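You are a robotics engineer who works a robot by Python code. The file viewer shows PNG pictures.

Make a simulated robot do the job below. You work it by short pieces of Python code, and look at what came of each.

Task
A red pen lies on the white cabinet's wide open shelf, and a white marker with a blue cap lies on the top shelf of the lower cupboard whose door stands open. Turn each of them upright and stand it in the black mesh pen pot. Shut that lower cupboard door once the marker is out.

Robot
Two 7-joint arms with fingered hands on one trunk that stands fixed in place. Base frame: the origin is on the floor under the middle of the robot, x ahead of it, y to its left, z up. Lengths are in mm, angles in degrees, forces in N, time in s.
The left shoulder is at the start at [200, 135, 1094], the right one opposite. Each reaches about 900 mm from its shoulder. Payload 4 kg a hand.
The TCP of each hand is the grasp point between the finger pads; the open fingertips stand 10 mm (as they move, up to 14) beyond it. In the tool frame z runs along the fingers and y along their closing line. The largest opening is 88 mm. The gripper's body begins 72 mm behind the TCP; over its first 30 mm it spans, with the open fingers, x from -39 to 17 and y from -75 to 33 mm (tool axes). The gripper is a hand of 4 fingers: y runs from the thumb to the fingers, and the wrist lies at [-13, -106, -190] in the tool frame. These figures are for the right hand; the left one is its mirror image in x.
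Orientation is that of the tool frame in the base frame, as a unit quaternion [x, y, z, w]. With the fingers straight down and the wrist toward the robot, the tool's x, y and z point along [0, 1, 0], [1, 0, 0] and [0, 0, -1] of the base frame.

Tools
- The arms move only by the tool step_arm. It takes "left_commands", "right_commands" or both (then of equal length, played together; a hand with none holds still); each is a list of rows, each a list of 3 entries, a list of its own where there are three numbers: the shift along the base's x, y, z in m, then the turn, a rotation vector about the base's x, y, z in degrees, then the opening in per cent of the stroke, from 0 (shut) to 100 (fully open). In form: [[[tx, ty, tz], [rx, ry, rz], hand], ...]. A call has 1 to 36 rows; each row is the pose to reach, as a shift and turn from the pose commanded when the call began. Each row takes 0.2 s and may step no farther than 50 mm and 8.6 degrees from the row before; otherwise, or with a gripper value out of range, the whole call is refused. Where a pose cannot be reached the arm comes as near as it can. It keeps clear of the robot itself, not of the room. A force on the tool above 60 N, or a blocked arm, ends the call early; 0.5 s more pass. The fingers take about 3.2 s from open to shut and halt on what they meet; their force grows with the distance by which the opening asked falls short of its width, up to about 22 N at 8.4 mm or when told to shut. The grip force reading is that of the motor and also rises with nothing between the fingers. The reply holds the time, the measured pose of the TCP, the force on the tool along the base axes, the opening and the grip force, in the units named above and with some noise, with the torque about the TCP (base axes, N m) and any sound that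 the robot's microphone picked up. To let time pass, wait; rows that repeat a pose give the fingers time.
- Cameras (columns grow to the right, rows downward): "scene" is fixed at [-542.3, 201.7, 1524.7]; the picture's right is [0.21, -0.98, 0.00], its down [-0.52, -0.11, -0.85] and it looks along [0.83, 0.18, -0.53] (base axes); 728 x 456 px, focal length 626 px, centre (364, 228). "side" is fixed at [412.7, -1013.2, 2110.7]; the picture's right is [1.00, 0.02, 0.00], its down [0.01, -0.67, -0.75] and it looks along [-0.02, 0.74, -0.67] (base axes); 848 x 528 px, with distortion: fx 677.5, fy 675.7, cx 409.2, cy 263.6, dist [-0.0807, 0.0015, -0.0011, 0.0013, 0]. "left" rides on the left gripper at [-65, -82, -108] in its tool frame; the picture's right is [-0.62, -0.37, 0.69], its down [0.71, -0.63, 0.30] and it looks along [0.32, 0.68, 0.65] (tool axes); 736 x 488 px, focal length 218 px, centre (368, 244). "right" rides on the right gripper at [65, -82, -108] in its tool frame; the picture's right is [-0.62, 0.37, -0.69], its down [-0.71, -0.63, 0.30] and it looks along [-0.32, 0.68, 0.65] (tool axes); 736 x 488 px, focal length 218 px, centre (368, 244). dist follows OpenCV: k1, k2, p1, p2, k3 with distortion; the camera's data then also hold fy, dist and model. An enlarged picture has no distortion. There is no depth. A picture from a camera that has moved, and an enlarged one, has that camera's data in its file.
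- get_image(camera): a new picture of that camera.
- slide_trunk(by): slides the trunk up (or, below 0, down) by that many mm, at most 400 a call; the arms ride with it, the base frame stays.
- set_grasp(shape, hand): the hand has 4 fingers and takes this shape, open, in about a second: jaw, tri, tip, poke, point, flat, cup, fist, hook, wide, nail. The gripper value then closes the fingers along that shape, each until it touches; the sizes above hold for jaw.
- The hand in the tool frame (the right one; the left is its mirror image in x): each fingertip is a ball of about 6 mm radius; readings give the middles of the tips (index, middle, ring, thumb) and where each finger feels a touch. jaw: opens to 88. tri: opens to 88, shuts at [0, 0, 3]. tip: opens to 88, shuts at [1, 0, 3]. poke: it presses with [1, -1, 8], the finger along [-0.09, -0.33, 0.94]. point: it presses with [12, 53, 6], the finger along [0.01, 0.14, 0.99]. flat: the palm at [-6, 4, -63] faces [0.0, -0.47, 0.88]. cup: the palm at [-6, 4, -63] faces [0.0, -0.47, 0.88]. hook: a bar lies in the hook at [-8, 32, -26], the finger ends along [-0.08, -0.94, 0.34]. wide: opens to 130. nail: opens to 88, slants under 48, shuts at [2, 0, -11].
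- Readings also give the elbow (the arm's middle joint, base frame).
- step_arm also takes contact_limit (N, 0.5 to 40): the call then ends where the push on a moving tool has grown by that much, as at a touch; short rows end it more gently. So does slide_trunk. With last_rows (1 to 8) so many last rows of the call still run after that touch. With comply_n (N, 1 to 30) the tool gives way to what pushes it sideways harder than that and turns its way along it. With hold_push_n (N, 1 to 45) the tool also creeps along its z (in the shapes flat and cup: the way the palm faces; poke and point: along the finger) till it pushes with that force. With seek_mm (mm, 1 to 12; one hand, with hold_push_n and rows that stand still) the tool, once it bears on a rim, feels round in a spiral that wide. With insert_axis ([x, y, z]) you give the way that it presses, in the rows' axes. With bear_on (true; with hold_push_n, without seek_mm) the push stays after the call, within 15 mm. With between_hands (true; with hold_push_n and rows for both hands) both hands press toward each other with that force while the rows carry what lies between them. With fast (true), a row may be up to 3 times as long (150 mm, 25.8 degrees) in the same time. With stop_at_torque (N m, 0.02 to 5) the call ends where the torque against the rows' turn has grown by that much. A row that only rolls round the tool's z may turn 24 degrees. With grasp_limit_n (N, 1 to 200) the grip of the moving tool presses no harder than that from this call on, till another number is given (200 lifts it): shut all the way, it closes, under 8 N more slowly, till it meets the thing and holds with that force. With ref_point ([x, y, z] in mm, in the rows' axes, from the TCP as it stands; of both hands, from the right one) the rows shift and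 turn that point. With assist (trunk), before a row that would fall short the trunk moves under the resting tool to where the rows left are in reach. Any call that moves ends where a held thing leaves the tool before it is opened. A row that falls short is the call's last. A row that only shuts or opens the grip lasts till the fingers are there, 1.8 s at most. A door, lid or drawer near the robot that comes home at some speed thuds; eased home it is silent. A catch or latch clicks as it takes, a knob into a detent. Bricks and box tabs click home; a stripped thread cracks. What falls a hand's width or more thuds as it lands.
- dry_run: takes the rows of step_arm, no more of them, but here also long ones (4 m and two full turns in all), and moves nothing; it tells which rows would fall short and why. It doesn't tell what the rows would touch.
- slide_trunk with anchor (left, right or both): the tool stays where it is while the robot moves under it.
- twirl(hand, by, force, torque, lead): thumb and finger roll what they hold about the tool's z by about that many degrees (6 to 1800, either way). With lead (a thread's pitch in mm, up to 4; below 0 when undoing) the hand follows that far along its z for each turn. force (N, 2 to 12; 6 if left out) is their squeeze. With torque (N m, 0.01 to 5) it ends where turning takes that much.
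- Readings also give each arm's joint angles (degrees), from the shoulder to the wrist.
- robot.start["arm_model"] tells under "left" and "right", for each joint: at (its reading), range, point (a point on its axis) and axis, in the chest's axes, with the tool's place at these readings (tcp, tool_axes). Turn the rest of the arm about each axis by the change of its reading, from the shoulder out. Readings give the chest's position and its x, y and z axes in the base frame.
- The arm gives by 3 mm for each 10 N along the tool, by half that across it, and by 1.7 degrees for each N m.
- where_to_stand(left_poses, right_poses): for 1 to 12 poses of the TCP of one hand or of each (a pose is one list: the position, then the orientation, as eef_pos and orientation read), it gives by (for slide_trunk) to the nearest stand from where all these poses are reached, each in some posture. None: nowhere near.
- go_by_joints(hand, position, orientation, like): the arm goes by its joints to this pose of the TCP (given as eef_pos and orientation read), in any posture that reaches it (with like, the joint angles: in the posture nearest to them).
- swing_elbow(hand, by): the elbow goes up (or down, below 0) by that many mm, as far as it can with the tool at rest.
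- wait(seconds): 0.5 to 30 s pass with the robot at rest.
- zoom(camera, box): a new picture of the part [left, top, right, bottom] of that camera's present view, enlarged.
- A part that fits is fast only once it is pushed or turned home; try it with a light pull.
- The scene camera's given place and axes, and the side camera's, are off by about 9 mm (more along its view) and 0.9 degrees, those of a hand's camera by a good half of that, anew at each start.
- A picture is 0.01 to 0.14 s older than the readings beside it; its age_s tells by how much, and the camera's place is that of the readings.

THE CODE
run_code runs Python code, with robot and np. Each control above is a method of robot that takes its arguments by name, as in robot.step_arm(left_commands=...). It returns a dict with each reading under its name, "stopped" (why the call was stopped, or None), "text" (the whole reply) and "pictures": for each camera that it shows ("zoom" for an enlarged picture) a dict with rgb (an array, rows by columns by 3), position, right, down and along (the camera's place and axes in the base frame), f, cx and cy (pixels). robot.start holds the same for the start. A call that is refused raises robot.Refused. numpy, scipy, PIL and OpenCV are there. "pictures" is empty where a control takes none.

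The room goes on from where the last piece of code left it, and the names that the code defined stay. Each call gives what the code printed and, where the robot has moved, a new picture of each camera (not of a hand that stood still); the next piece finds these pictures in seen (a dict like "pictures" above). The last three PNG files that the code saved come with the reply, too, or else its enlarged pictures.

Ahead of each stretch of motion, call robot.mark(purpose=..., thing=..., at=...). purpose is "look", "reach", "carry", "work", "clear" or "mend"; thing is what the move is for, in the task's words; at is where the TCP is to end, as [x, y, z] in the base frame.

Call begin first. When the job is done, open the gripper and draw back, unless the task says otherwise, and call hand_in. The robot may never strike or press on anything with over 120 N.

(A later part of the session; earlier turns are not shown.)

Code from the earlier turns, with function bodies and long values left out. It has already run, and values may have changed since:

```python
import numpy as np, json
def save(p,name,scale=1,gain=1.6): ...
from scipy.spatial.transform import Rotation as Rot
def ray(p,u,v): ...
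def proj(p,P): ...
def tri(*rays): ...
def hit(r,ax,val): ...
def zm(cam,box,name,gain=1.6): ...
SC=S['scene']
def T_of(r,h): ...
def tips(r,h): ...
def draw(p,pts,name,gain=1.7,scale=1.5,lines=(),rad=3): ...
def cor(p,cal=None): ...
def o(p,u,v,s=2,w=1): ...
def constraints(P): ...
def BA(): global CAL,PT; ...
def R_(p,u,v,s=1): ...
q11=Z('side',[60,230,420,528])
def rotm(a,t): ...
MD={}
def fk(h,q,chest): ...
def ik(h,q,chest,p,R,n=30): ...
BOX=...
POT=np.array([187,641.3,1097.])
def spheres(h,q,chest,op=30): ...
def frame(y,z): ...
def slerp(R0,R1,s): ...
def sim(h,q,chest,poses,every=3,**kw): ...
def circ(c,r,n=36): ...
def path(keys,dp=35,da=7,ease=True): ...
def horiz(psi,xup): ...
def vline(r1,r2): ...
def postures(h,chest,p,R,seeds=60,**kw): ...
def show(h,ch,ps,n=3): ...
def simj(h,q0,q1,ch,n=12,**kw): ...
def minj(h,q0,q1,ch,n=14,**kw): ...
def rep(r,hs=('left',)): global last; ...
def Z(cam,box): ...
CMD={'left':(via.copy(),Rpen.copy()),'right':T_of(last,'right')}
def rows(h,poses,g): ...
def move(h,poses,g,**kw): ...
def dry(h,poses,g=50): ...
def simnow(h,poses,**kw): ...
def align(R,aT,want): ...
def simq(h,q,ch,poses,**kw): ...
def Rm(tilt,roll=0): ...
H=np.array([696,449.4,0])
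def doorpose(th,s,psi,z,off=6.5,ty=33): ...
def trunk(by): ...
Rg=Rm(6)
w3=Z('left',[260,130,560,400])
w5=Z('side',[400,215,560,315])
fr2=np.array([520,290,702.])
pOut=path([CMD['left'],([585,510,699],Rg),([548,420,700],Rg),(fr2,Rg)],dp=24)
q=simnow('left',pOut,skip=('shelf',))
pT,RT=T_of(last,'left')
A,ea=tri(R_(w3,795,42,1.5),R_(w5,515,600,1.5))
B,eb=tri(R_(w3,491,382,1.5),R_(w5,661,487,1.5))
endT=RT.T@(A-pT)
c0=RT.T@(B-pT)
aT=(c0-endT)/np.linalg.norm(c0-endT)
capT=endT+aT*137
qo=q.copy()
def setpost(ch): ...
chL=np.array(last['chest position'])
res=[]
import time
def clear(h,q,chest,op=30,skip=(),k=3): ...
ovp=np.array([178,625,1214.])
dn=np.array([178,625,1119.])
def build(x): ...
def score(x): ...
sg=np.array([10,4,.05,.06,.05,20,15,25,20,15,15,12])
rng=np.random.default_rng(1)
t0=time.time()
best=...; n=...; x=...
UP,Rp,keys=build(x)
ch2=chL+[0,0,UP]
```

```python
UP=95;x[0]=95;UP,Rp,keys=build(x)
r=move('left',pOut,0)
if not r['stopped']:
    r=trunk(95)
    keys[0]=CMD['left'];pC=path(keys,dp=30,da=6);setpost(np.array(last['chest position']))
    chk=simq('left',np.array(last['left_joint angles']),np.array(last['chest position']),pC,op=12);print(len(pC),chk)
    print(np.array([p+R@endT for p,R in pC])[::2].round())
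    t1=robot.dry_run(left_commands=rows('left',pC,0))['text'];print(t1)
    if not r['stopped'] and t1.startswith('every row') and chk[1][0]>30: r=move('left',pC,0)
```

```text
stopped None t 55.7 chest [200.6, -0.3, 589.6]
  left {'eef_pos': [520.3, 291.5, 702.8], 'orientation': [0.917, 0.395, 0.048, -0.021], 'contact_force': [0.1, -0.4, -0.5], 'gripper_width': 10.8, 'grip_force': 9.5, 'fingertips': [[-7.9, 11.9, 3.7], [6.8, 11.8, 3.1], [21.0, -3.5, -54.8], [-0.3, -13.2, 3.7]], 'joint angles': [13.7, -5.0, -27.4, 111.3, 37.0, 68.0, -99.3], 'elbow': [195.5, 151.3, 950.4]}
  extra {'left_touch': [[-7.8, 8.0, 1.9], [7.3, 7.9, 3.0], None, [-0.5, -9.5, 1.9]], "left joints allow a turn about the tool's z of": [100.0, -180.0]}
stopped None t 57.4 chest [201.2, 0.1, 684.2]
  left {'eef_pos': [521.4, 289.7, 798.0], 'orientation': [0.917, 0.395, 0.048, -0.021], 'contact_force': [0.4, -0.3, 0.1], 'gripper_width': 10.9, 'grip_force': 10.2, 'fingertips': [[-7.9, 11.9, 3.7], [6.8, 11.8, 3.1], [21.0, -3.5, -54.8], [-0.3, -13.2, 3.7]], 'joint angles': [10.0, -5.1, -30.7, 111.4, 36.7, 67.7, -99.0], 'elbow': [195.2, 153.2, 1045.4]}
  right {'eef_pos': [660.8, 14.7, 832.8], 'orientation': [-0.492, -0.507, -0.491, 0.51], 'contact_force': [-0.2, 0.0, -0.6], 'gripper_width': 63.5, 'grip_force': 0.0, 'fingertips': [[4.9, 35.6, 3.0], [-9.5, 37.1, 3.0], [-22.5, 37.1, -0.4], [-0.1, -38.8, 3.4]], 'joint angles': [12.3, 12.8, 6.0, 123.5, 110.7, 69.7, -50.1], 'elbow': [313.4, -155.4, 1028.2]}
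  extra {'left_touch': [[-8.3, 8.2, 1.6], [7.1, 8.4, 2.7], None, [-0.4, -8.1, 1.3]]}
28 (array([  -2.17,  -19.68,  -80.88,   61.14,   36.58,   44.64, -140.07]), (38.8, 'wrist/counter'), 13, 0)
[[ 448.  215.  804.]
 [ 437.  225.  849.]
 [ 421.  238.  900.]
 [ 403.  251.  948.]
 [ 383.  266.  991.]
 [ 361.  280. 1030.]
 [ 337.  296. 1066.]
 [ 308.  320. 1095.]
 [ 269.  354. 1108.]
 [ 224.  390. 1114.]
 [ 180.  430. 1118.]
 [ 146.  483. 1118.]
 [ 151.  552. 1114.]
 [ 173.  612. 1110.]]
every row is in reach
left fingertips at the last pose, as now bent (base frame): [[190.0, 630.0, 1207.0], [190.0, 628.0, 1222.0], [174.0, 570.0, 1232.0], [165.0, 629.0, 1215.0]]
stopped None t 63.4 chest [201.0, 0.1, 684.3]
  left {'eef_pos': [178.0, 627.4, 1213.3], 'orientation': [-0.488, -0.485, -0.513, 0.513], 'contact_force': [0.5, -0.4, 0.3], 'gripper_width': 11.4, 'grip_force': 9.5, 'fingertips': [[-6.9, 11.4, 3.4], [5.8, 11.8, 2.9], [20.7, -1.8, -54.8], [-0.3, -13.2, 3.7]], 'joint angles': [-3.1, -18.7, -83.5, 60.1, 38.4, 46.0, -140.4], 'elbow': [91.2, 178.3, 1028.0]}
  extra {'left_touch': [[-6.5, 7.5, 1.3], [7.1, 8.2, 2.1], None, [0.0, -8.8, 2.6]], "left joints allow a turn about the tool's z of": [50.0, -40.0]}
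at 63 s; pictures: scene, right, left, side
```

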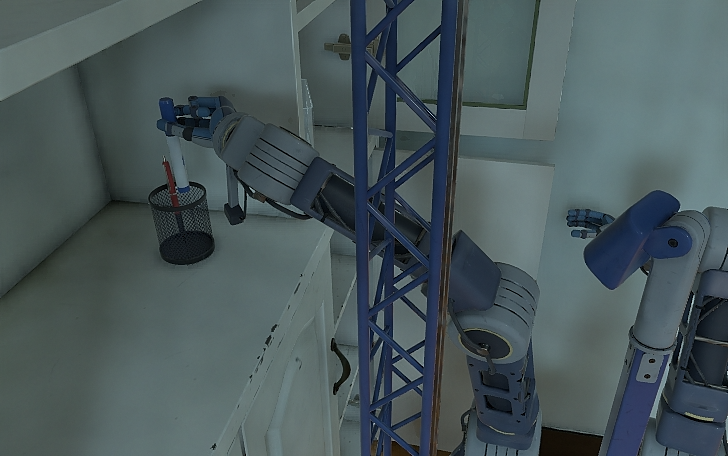

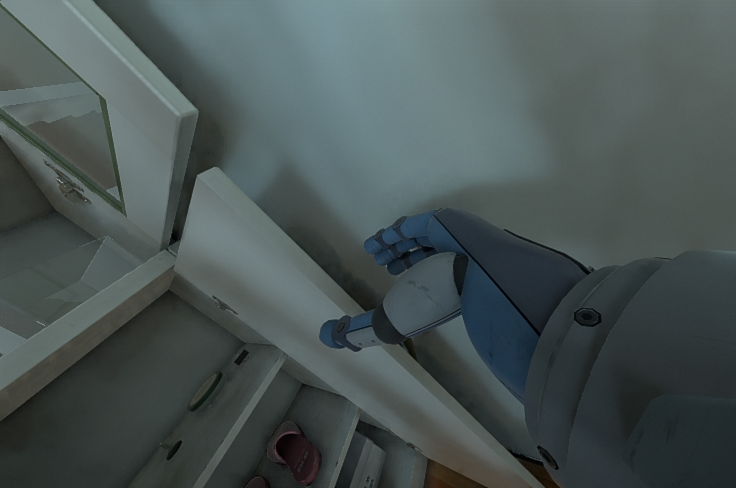

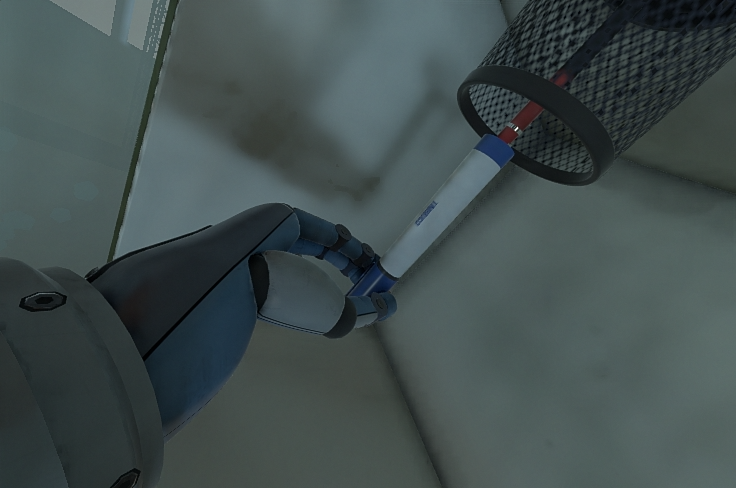

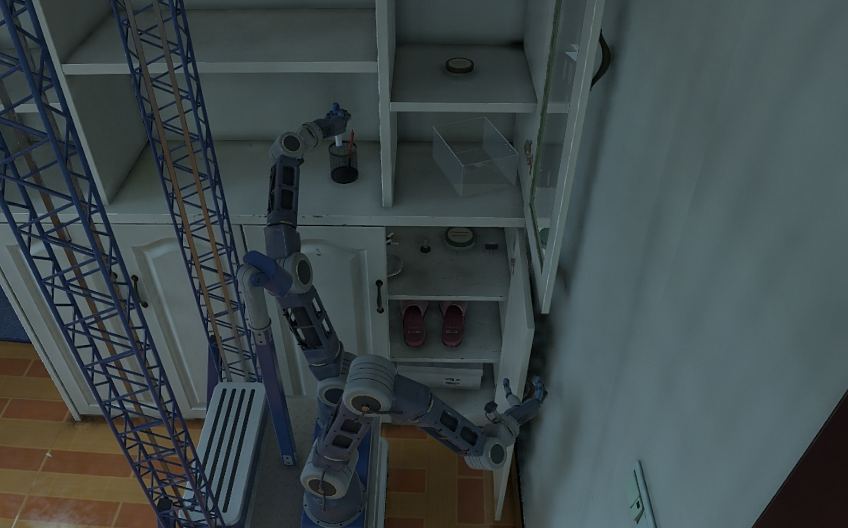

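```python
w4=Z('scene',[125,85,285,275]);w5=Z('side',[280,92,420,190]);pT,RT=T_of(last,'left')
pts=list(tips(last,'left'))+[pT+RT@endT,pT+RT@capT,pT+RT@np.array([-65,-82,-108])]
draw(cor(w4),pts,'b.png',scale=2);draw(cor(w5),pts,'c.png',scale=1.5);print(np.array(pts))
```

```text
[[ 189.39  631.13 1206.55]
 [ 189.83  629.95 1219.21]
 [ 176.09  571.59 1231.07]
 [ 164.81  631.15 1213.24]
 [ 179.07  625.88 1108.79]
 [ 179.49  631.25 1245.69]
 [  95.48  523.24 1142.92]]
at 63 s; pictures: b.png, c.png
```

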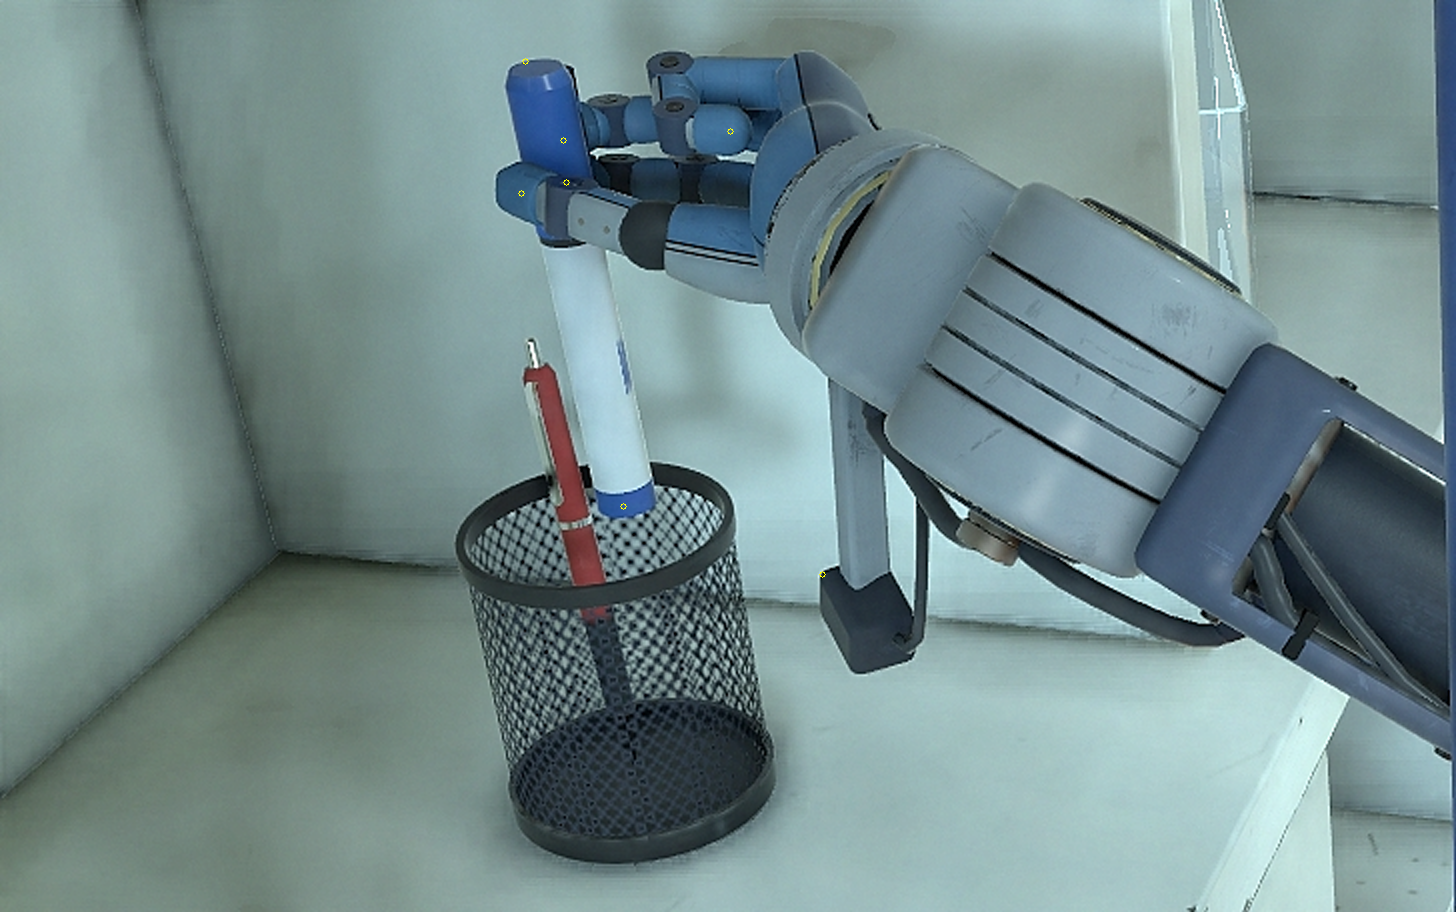

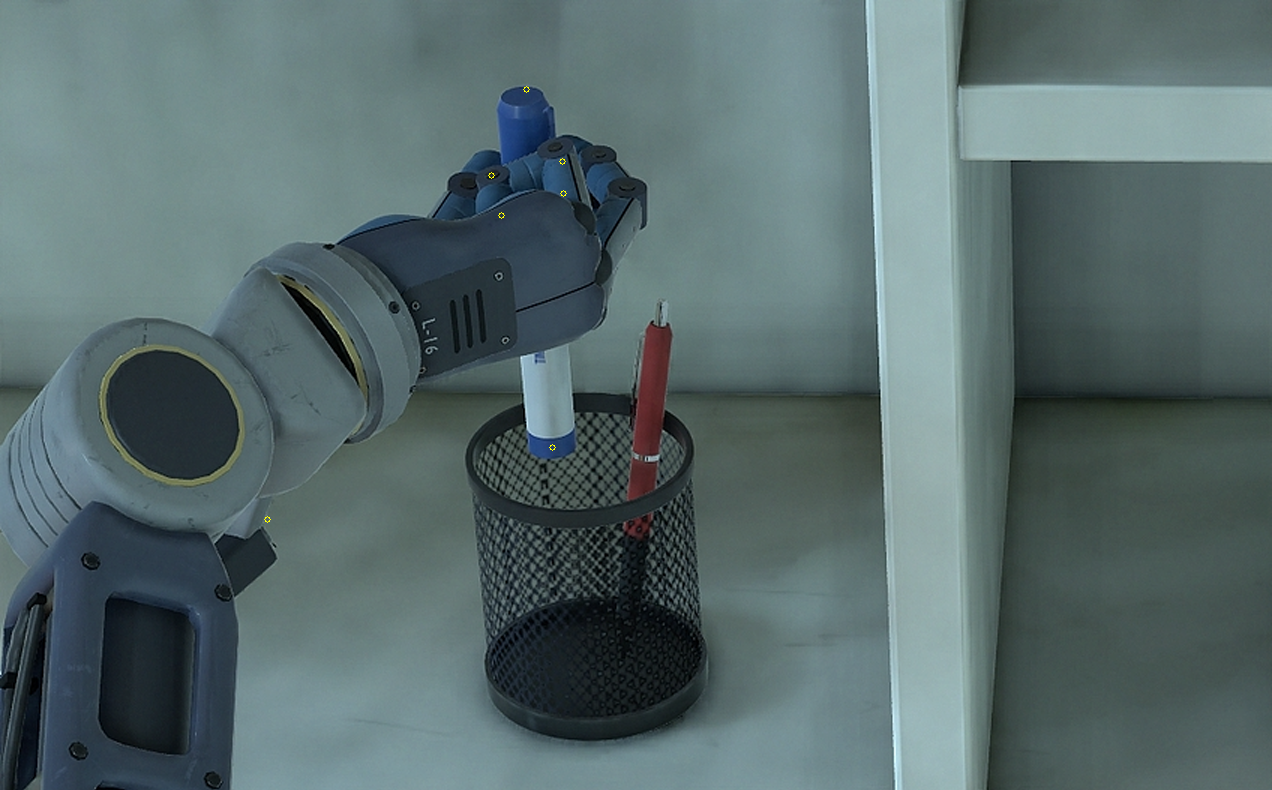

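```python
dn=np.array([178,625,1117.])
ps=path([CMD['left'],(dn+[0,0,18],Rp)],dp=14)
simnow('left',ps+[(dn,Rp)],op=12)
r=move('left',ps,0)
if not r['stopped']: r=move('left',[(dn+[0,0,d],Rp) for d in (13.5,9,5,2,0)],0,contact_limit=2)
w3=Z('left',[280,90,620,400]);w4=Z('scene',[125,135,285,285]);w5=Z('side',[280,110,420,200])
draw(cor(w3),[],'a.png',scale=1.5,gain=2.2);draw(cor(w4),[],'b.png',scale=1.5);draw(cor(w5),[],'c.png',scale=1.5)
```

```text
0 [ 178.  625. 1209.] [   0.  -19.  -80.   63.   40.   44. -142.] e0 elb [  88.  171. 1027.] [(68.2, 'elbow/post'), (69.3, 'elbow/mast'), (70.7, 'fore/mast')]
3 [ 178.  625. 1174.] [   8.  -22.  -71.   74.   41.   39. -148.] e0 elb [  71.  152. 1023.] [(49.0, 'elbow/post'), (57.8, 'fing/pot'), (58.4, 'fore/mast')]
6 [ 178.  625. 1139.] [  11.  -26.  -66.   82.   42.   33. -154.] e0 elb [  50.  140. 1014.] [(24.2, 'fing/pot'), (33.9, 'thumb/pot'), (36.7, 'palm/pot')]
8 [ 178.  625. 1117.] [  12.  -29.  -64.   88.   42.   29. -157.] e0 elb [  35.  135. 1007.] [(3.1, 'fing/pot'), (17.6, 'cam/counter'), (22.6, 'palm/pot')]
stopped None t 65.3 chest [201.0, 0.1, 684.1]
  left {'eef_pos': [178.5, 625.2, 1136.6], 'orientation': [-0.488, -0.485, -0.513, 0.513], 'contact_force': [0.6, -0.6, -0.1], 'gripper_width': 11.4, 'grip_force': 10.0, 'fingertips': [[-6.9, 11.4, 3.4], [5.8, 11.8, 2.9], [20.7, -1.8, -54.8], [-0.3, -13.2, 3.7]], 'joint angles': [11.1, -26.3, -66.3, 82.5, 41.6, 33.0, -153.4], 'elbow': [48.6, 140.4, 1018.1]}
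  extra {'left_touch': [[-6.9, 8.6, 2.4], [6.1, 7.9, 1.8], None, [0.0, -8.7, 2.8]], "left joints allow a turn about the tool's z of": [130.0, -20.0]}
stopped None t 67.6 chest [201.0, 0.1, 684.5]
  left {'eef_pos': [177.7, 626.4, 1117.5], 'orientation': [0.489, 0.485, 0.513, -0.512], 'contact_force': [-0.3, 0.5, 0.3], 'gripper_width': 11.4, 'grip_force': 10.1, 'fingertips': [[-6.9, 11.4, 3.4], [5.8, 11.8, 2.9], [20.7, -1.8, -54.8], [-0.3, -13.2, 3.7]], 'joint angles': [9.8, -30.3, -64.3, 86.7, 37.0, 28.9, -152.9], 'elbow': [29.7, 137.1, 1005.3]}
  extra {'left_touch': [[-6.5, 8.3, 1.9], [7.3, 8.2, 1.9], None, [0.1, -8.6, 1.8]], "left joints allow a turn about the tool's z of": [140.0, -10.0]}
at 68 s; pictures: scene, left, side, a.png, b.png, c.png
```

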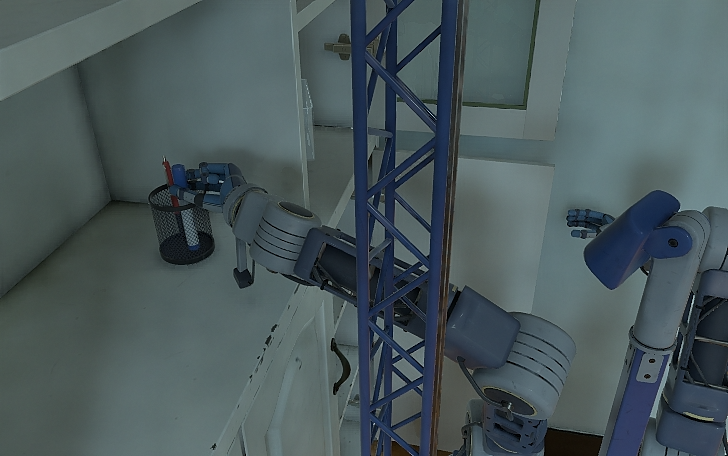

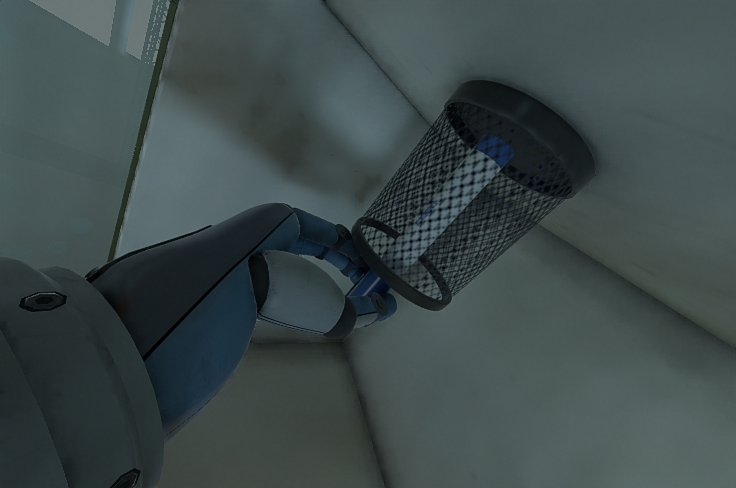

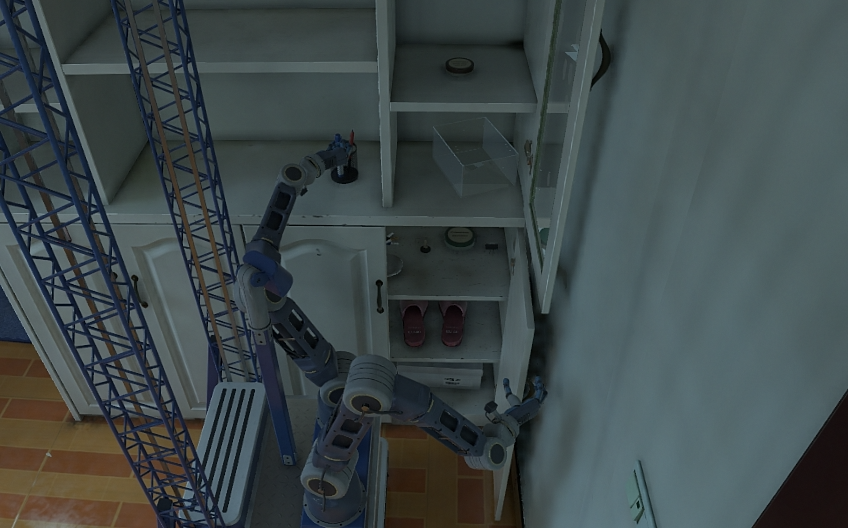

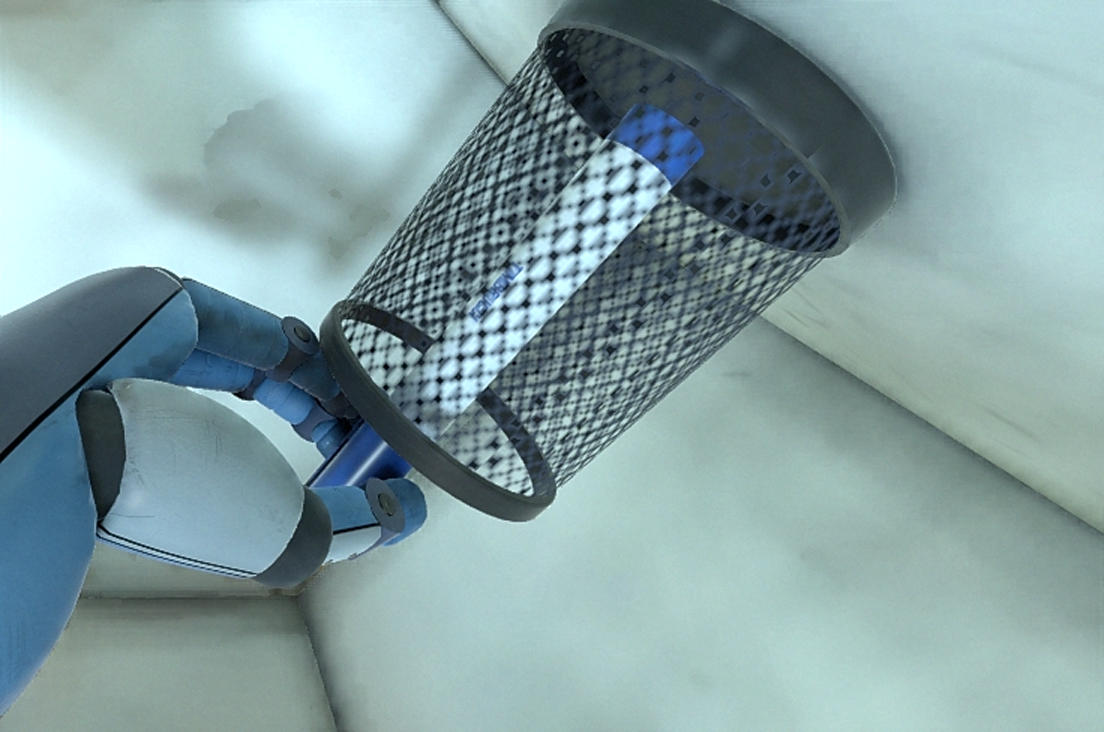

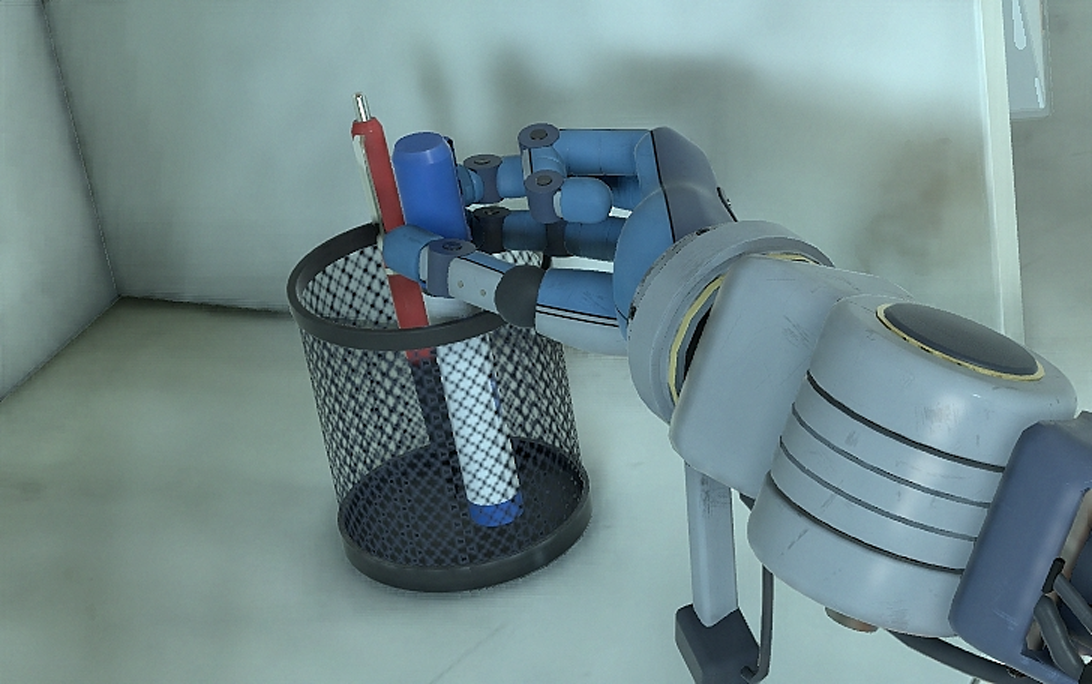

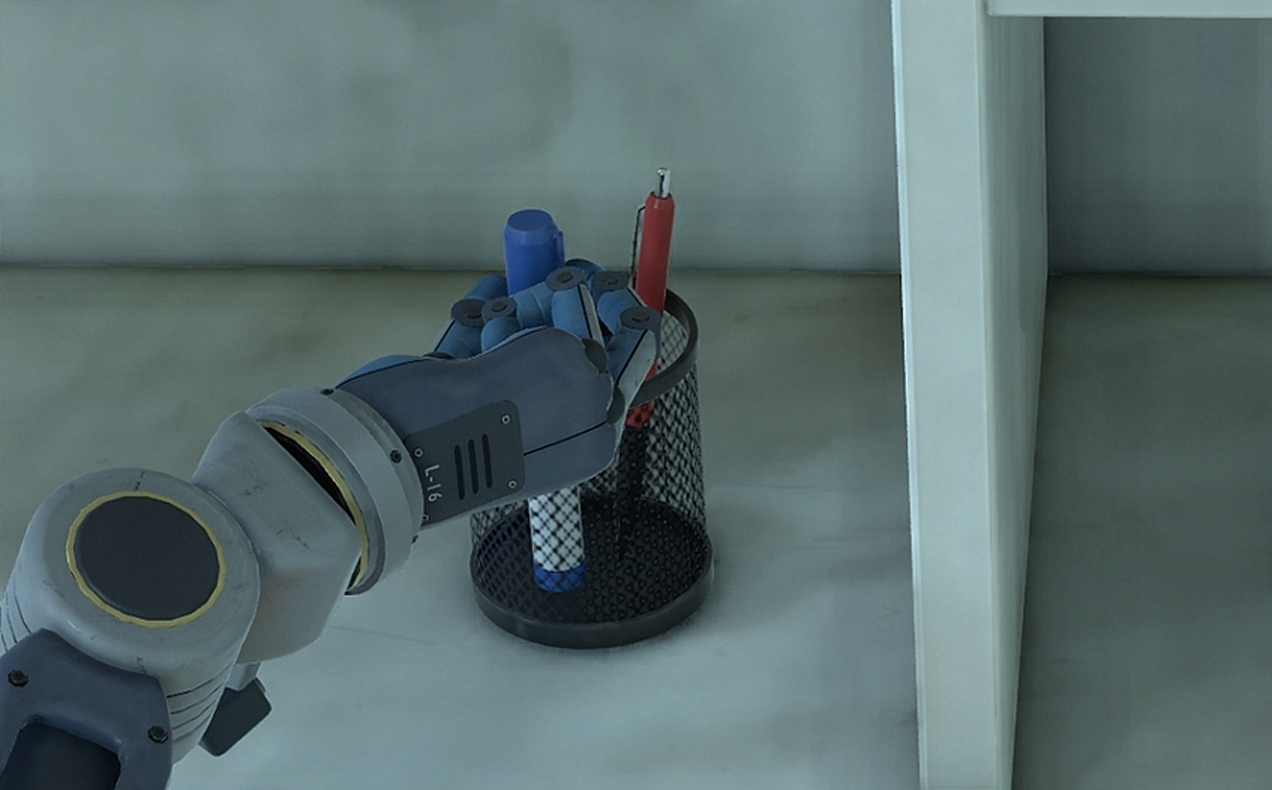

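```python
robot.mark(purpose='clear',thing='white marker with a blue cap',at=[175,560,1185])
r=move('left',[CMD['left']]*2,[26,50])
w4=Z('scene',[125,135,285,285]);w5=Z('side',[280,110,420,200])
draw(cor(w4),[],'b.png',scale=1.5);draw(cor(w5),[],'c.png',scale=1.5)
Rback=slerp(Rg,Rp,.86)
pB=path([CMD['left'],([177,605,1160],slerp(Rg,Rp,.98)),([175,555,1190],Rback)],dp=18,da=5)
simnow('left',pB,every=1,op=60)
```

```text
stopped None t 69.2 chest [201.0, 0.1, 684.5]
  left {'eef_pos': [178.2, 626.2, 1117.2], 'orientation': [0.489, 0.485, 0.513, -0.512], 'contact_force': [0.9, -0.1, -0.5], 'gripper_width': 43.1, 'grip_force': 0.0, 'fingertips': [[-6.7, 28.1, 3.5], [7.6, 27.3, 3.2], [21.5, -5.7, -47.1], [-0.2, -29.5, 2.8]], 'joint angles': [9.9, -30.3, -64.1, 86.8, 37.0, 28.8, -152.9], 'elbow': [29.7, 137.1, 1005.3]}
  extra {'left_mean force': [0.03, -0.01, -0.08], 'right_mean force': [-0.24, -0.11, -0.02], "left joints allow a turn about the tool's z of": [140.0, -10.0]}
0 [ 178.  623. 1124.] [  10.  -30.  -64.   86.   37.   29. -152.] e0 elb [  31.  138. 1006.] [(10.8, 'fing/pot'), (24.7, 'cam/counter'), (26.6, 'thumb/pot')]
1 [ 178.  619. 1136.] [  11.  -28.  -64.   84.   37.   32. -150.] e0 elb [  40.  137. 1010.] [(23.7, 'fing/pot'), (33.8, 'elbow/post'), (36.3, 'thumb/pot')]
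2 [ 177.  611. 1151.] [  13.  -27.  -63.   81.   37.   35. -148.] e0 elb [  50.  134. 1015.] [(31.0, 'elbow/post'), (41.0, 'fing/pot'), (46.0, 'fore/mast')]
3 [ 177.  601. 1165.] [  15.  -24.  -63.   77.   36.   40. -144.] e0 elb [  62.  132. 1020.] [(29.0, 'elbow/post'), (49.4, 'upper/post'), (55.7, 'fore/mast')]
4 [ 176.  587. 1176.] [  16.  -22.  -64.   72.   35.   48. -139.] e0 elb [  74.  133. 1025.] [(29.5, 'elbow/post'), (49.9, 'upper/post'), (63.8, 'fore/mast')]
5 [ 176.  572. 1184.] [  17.  -20.  -66.   66.   34.   55. -135.] e0 elb [  83.  135. 1028.] [(31.8, 'elbow/post'), (52.0, 'upper/post'), (69.1, 'fore/mast')]
6 [ 175.  561. 1188.] [  17.  -20.  -66.   63.   34.   60. -132.] e0 elb [  88.  136. 1029.] [(33.3, 'elbow/post'), (53.5, 'upper/post'), (68.9, 'fore/mast')]
7 [ 175.  555. 1190.] [  17.  -19.  -66.   62.   33.   62. -131.] e0 elb [  89.  136. 1030.] [(33.3, 'elbow/post'), (53.7, 'upper/post'), (68.6, 'fore/mast')]
at 69 s; pictures: scene, left, side, b.png, c.png
```

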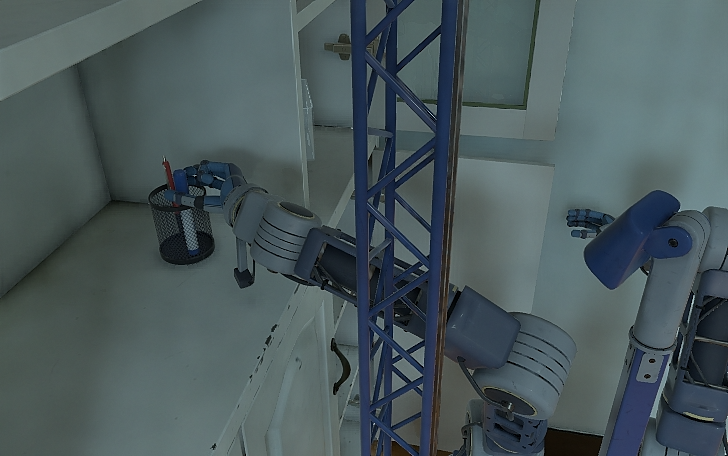

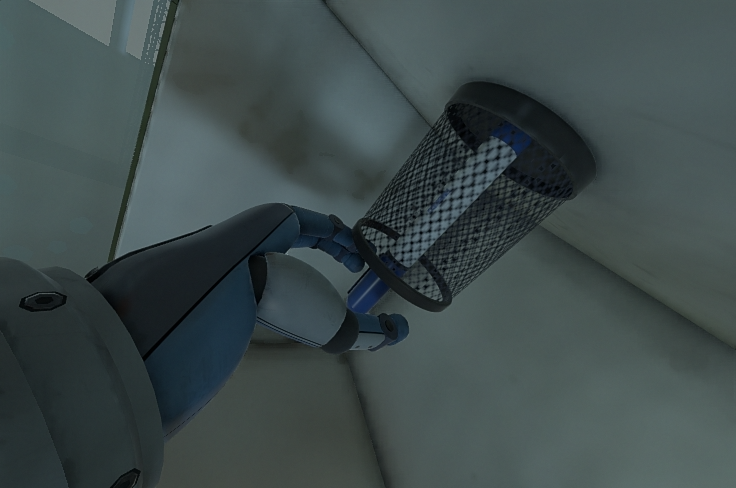

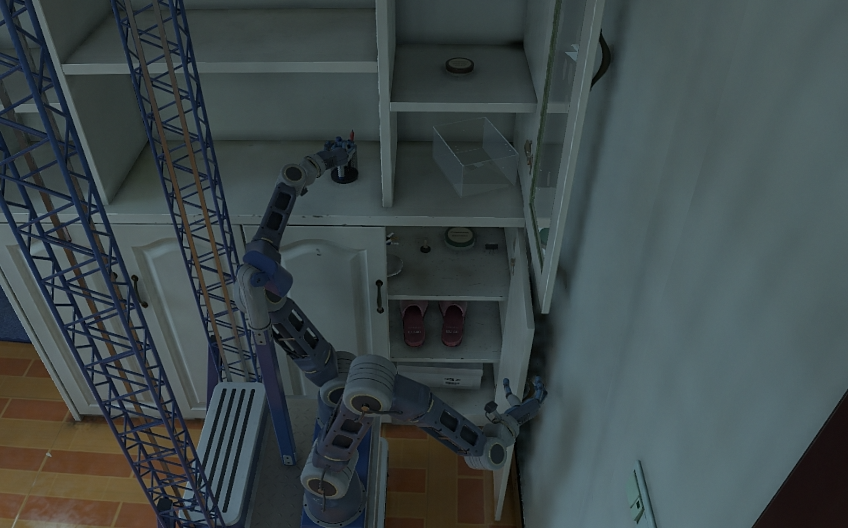

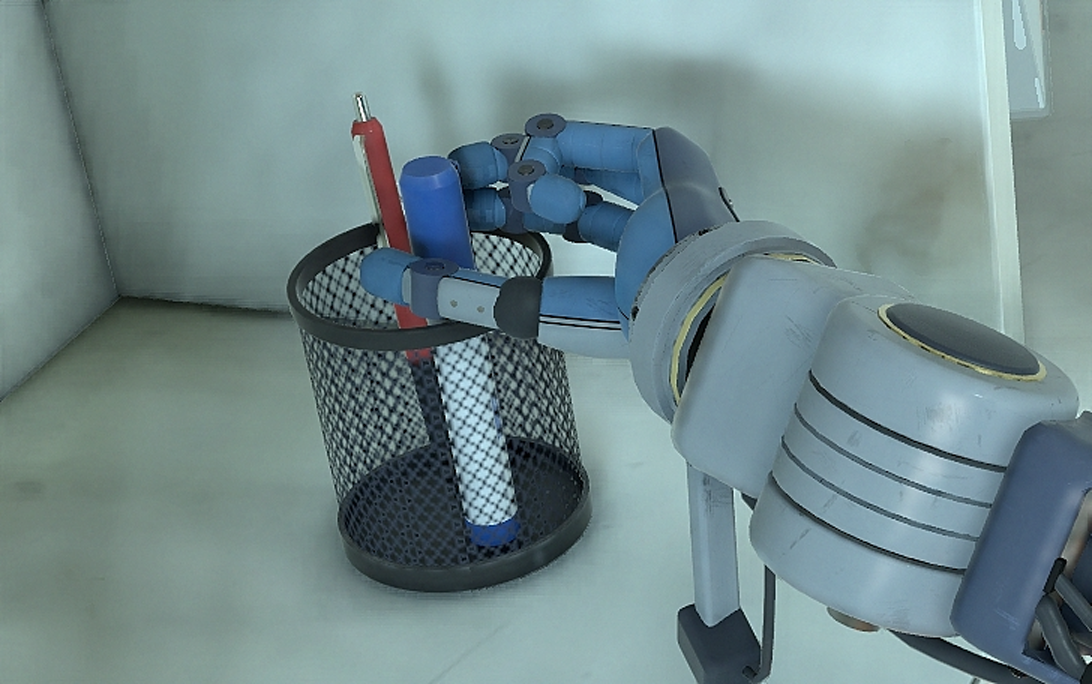

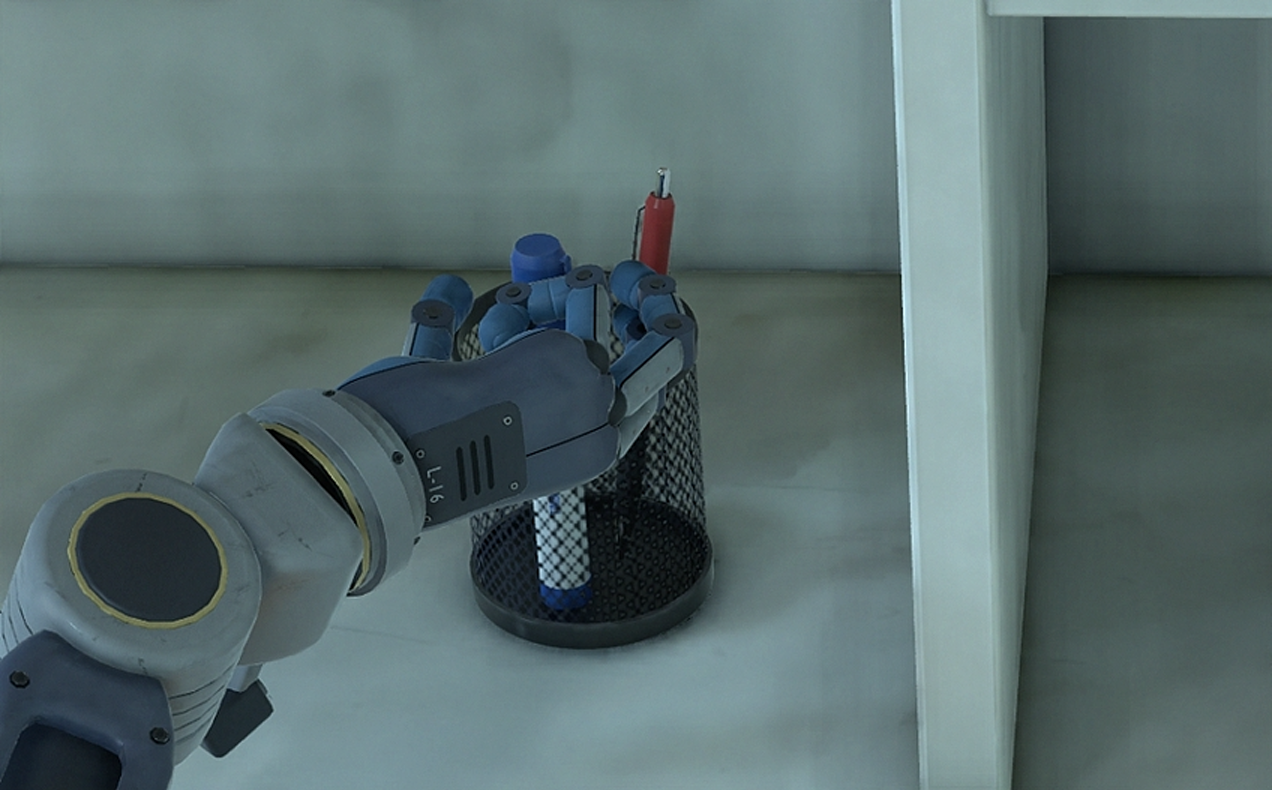

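```python
pB=path([CMD['left'],([177,603,1160],slerp(Rg,Rp,.97)),([160,525,1198],slerp(Rg,Rp,.78))],dp=18,da=5)
chk=simq('left',np.array(last['left_joint angles']),np.array(last['chest position']),pB[2:],op=88);print(chk)
robot.mark(purpose='clear',thing='white marker with a blue cap',at=[160,525,1198])
if chk[1][0]>20: r=move('left',pB,[50,50,50]+[100]*(len(pB)-3))
del BOX['rarm'];BOX['larm']=([60,70,600],[262,215,850])
ZD=890
def sched(th):
    u=np.clip((87.7-th)/48,0,1);return doorpose(th,354-16*(1-th/88)**2,92+30*np.sin(u*np.pi/2)-7*np.clip((30-th)/30,0,1),ZD,ty=36.3)
pD=[doorpose(87.7,354,92,ZD,off=16,ty=36.3)]+[sched(th) for th in np.linspace(87.7,0,20)]
simnow('right',pD,every=2,op=64,skip=('door',))
for th in (87.7,70,55,40,25,10,0):
    p,R=sched(th);t=np.radians(th);d=np.array([-np.cos(t),-np.sin(t),0]);n=np.array([np.sin(t),-np.cos(t),0])
    print(th,(R.T@(H+d*380+[0,0,ZD]-p))[1:],(R.T@(H+d*380-16*n+[0,0,ZD]-p))[1:])
wR=Z('right',[130,120,560,450])
draw(cor(wR),[PT['dti'],PT['dto'],[*PT['dto'][:2],ZD],[*PT['dti'][:2],ZD]],'a.png',scale=1.5,gain=2)
```

```text
(array([   7.41,  -18.08,  -77.55,   48.79,   31.07,   78.35, -124.42]), (28.8, 'elbow/post'), 25, 0)
stopped None t 71.6 chest [201.0, 0.1, 684.1]
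  left {'eef_pos': [160.0, 525.6, 1199.4], 'orientation': [0.622, 0.496, 0.432, -0.426], 'contact_force': [0.4, 1.1, 0.4], 'gripper_width': 86.1, 'grip_force': 0.0, 'fingertips': [[-8.3, 48.6, 2.2], [6.2, 49.4, 3.1], [21.5, -5.7, -47.1], [0.1, -50.5, 0.8]], 'joint angles': [5.3, -18.5, -78.4, 47.3, 29.7, 78.7, -123.4], 'elbow': [90.8, 161.2, 1027.4]}
  extra {"left joints allow a turn about the tool's z of": [20.0, -40.0]}
0 [662.  91. 890.] [  5.   8.  11. 119. 116.  57. -45.] e0 elb [ 285. -136. 1037.] [(31.1, 'fing/wall'), (46.0, 'palm/wall'), (94.5, 'thumb/wall')]
2 [624.  90. 890.] [  6.   4.  11. 123. 112.  62. -43.] e0 elb [ 264. -135. 1041.] [(65.7, 'fing/wall'), (78.0, 'palm/wall'), (105.9, 'fing/updoor')]
4 [570.  96. 890.] [  7.   1.  11. 127. 106.  70. -41.] e0 elb [ 242. -134. 1044.] [(102.9, 'upper/post'), (104.8, 'elbow/head'), (105.1, 'elbow/post')]
6 [518. 111. 890.] [  6.  -3.  11. 131. 103.  75. -40.] e0 elb [ 220. -130. 1046.] [(85.6, 'elbow/post'), (93.3, 'elbow/head'), (97.4, 'upper/post')]
8 [471. 136. 890.] [  3.  -6.  14. 134. 103.  76. -40.] e0 elb [ 197. -126. 1047.] [(65.7, 'elbow/post'), (84.9, 'elbow/head'), (87.0, 'upper/post')]
10 [429. 171. 890.] [ -0. -10.  18. 137. 108.  73. -40.] e0 elb [ 174. -124. 1046.] [(48.3, 'elbow/post'), (72.1, 'upper/post'), (81.6, 'elbow/head')]
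12 [392. 213. 890.] [ -5. -12.  24. 139. 116.  67. -42.] e0 elb [ 155. -124. 1044.] [(37.3, 'elbow/post'), (62.4, 'upper/post'), (70.4, 'fore/post')]
14 [363. 261. 890.] [ -9. -12.  33. 138. 127.  58. -46.] e0 elb [ 152. -123. 1043.] [(35.1, 'elbow/post'), (57.6, 'fore/post'), (60.4, 'upper/post')]
16 [342. 314. 890.] [-12.  -9.  43. 135. 141.  48. -55.] e0 elb [ 168. -116. 1045.] [(31.8, 'fore/larm'), (34.7, 'wrist/larm'), (39.3, 'elbow/post')]
18 [329. 369. 890.] [-14.   0.  53. 128. 159.  40. -74.] e0 elb [ 214. -101. 1045.] [(15.8, 'wrist/larm'), (21.0, 'fore/larm'), (29.0, 'flange/larm')]
20 [326. 425. 890.] [-122.   12.  -56.  119.  162.   39.  -66.] e1 elb [ 176.  -39. 1033.] [(3.8, 'elbow/post'), (6.7, 'wrist/larm'), (11.1, 'fore/larm')]
87.7 [ 27.87 -22.44] [ 11.91 -21.24]
70 [ 14.63 -13.86] [ 2.1  -3.91]
55 [ 8.14 -3.88] [ 0.95 10.42]
40 [4.93 5.15] [ 2.71 21.  ]
25 [ 2.94 12.94] [ 4.56 28.86]
10 [ 1.42 20.7 ] [ 6.18 35.97]
0 [ 0.98 26.64] [ 7.74 41.14]
at 72 s; pictures: scene, left, side, a.png
```

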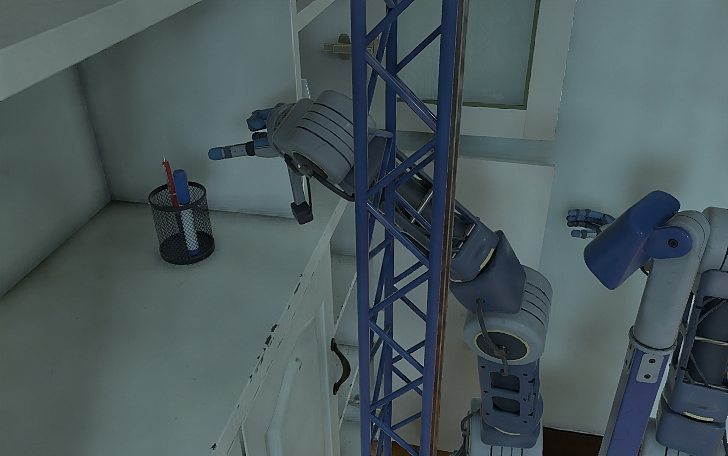

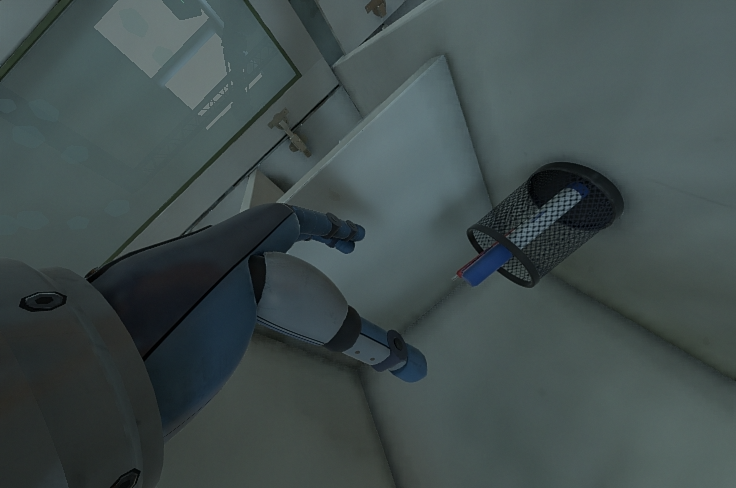

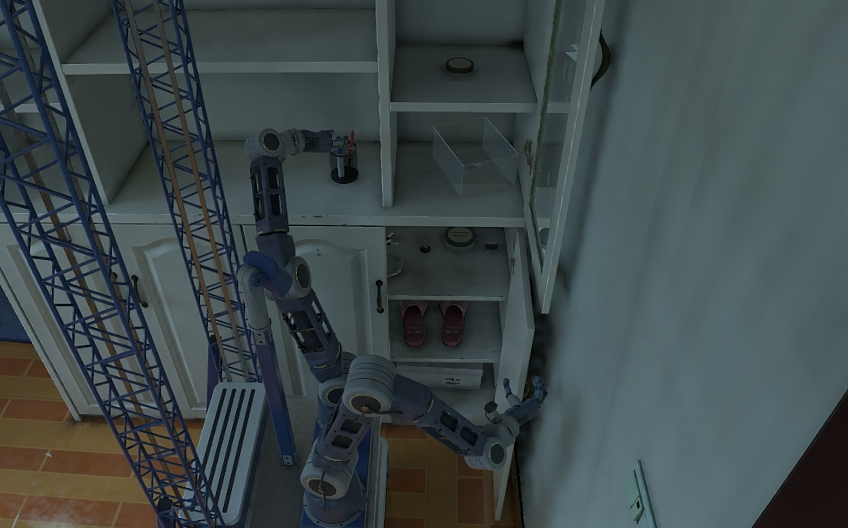

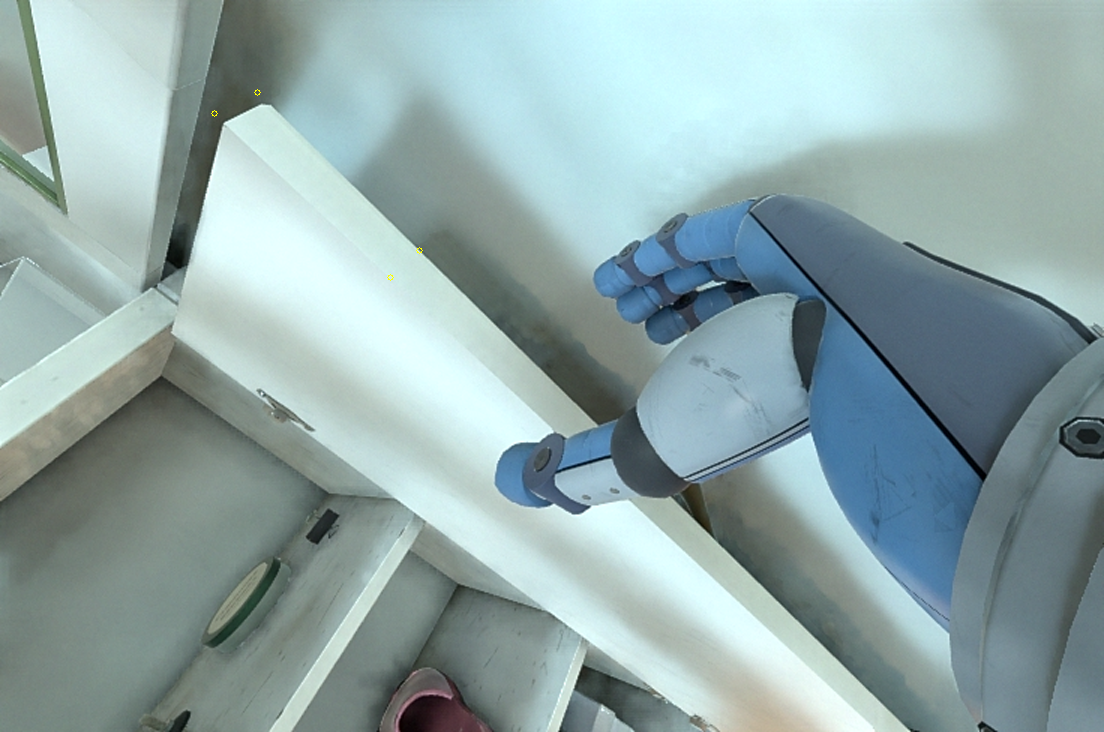

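```python
FT=np.array(last['right_fingertips'])
def dn_(th):
    t=np.radians(th);return np.array([-np.cos(t),-np.sin(t),0]),np.array([np.sin(t),-np.cos(t),0])
def dpose(th,s,psi,pitch,z,off=6.3):
    d,n=dn_(th);R=horiz(psi,True)@Rot.from_euler('y',-pitch,degrees=True).as_matrix()
    W=FT[:3]@R.T
    return H+d*(s-W[0]@d)+n*(off-(W@n).min())+[0,0,z],R
def mk(psiE,pitE,sE,z):
    def f(th,off=6.3):
        u=np.sin(np.clip((87.7-th)/65,0,1)*np.pi/2)
        return dpose(th,354-(354-sE)*np.clip(1-th/87.7,0,1)**1.5,92+(psiE-92)*u,pitE*(.4+.6*u),z,off)
    return f
qR=np.array(last['right_joint angles']);chN=np.array(last['chest position']);res=[]
for psiE in (112,120,128):
  for pitE in (0,20,35):
    for sE in (325,300):
      for z in (840,900):
        f=mk(psiE,pitE,sE,z);q,w,mg,em=simq('right',qR,chN,[f(th) for th in np.linspace(84,0,18)],op=64,skip=('door',))
        res.append((min(w[0],45)+min(mg,15)-5*em,psiE,pitE,sE,z,w,mg,em,q.round()))
for x_ in sorted(res,key=lambda x:-x[0])[:16]: print(x_)
```

```text
(58, 128, 0, 300, 900, (54.0, 'elbow/post'), 13, 0, array([-24.,  14.,  41., 112., 133.,  38., -60.]))
(58, 128, 20, 300, 840, (52.8, 'elbow/post'), 13, 0, array([-24.,  14.,  41., 111., 116.,  23., -57.]))
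(57, 128, 0, 325, 900, (47.3, 'elbow/post'), 12, 0, array([-24.,  13.,  44., 114., 138.,  37., -64.]))
(57, 128, 20, 325, 840, (46.0, 'elbow/post'), 12, 0, array([-25.,  13.,  44., 113., 124.,  22., -63.]))
(54.0, 128, 35, 300, 840, (39.0, 'elbow/post'), 18, 0, array([-27.,  13.,  42., 104.,  60.,  14.,  -8.]))
(52.2, 128, 20, 300, 900, (37.2, 'elbow/post'), 21, 0, array([-20.,  11.,  45., 104.,  93.,  21., -30.]))
(52, 128, 0, 300, 840, (60.6, 'fing/wall'), 7, 0, array([-28.,  20.,  37., 117., 140.,  45., -72.]))
(51, 128, 0, 325, 840, (49.6, 'fore/larm'), 6, 0, array([-29.,  18.,  39., 119., 145.,  44., -76.]))
(49.2, 128, 35, 325, 840, (34.2, 'elbow/post'), 17, 0, array([-26.,  11.,  45., 106.,  61.,  11.,  -7.]))
(47.3, 120, 20, 300, 840, (37.3, 'elbow/post'), 10, 0, array([-25.,  12.,  44., 113., 147.,  17., -82.]))
(47.3, 128, 20, 325, 900, (32.3, 'elbow/post'), 20, 0, array([-19.,   9.,  49., 106.,  98.,  19., -33.]))
(47.2, 120, 0, 300, 900, (37.2, 'elbow/post'), 10, 0, array([-22.,  13.,  47., 115., 153.,  34., -77.]))
(45.4, 128, 35, 300, 900, (30.4, 'elbow/post'), 26, 0, array([-22.,  11.,  47.,  96.,  34.,  20.,  19.]))
(44.0, 120, 35, 300, 840, (29.0, 'elbow/post'), 15, 0, array([-38.,  10.,  32., 106.,  50.,   6.,  10.]))
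(43.2, 120, 0, 300, 840, (40.2, 'fore/larm'), 3, 0, array([-29.,  18.,  40., 120., 158.,  43., -85.]))
(41.6, 128, 35, 325, 900, (26.6, 'elbow/post'), 26, 0, array([-21.,   9.,  51.,  98.,  31.,  18.,  25.]))
at 72 s; pictures: none, as the robot has not moved
```

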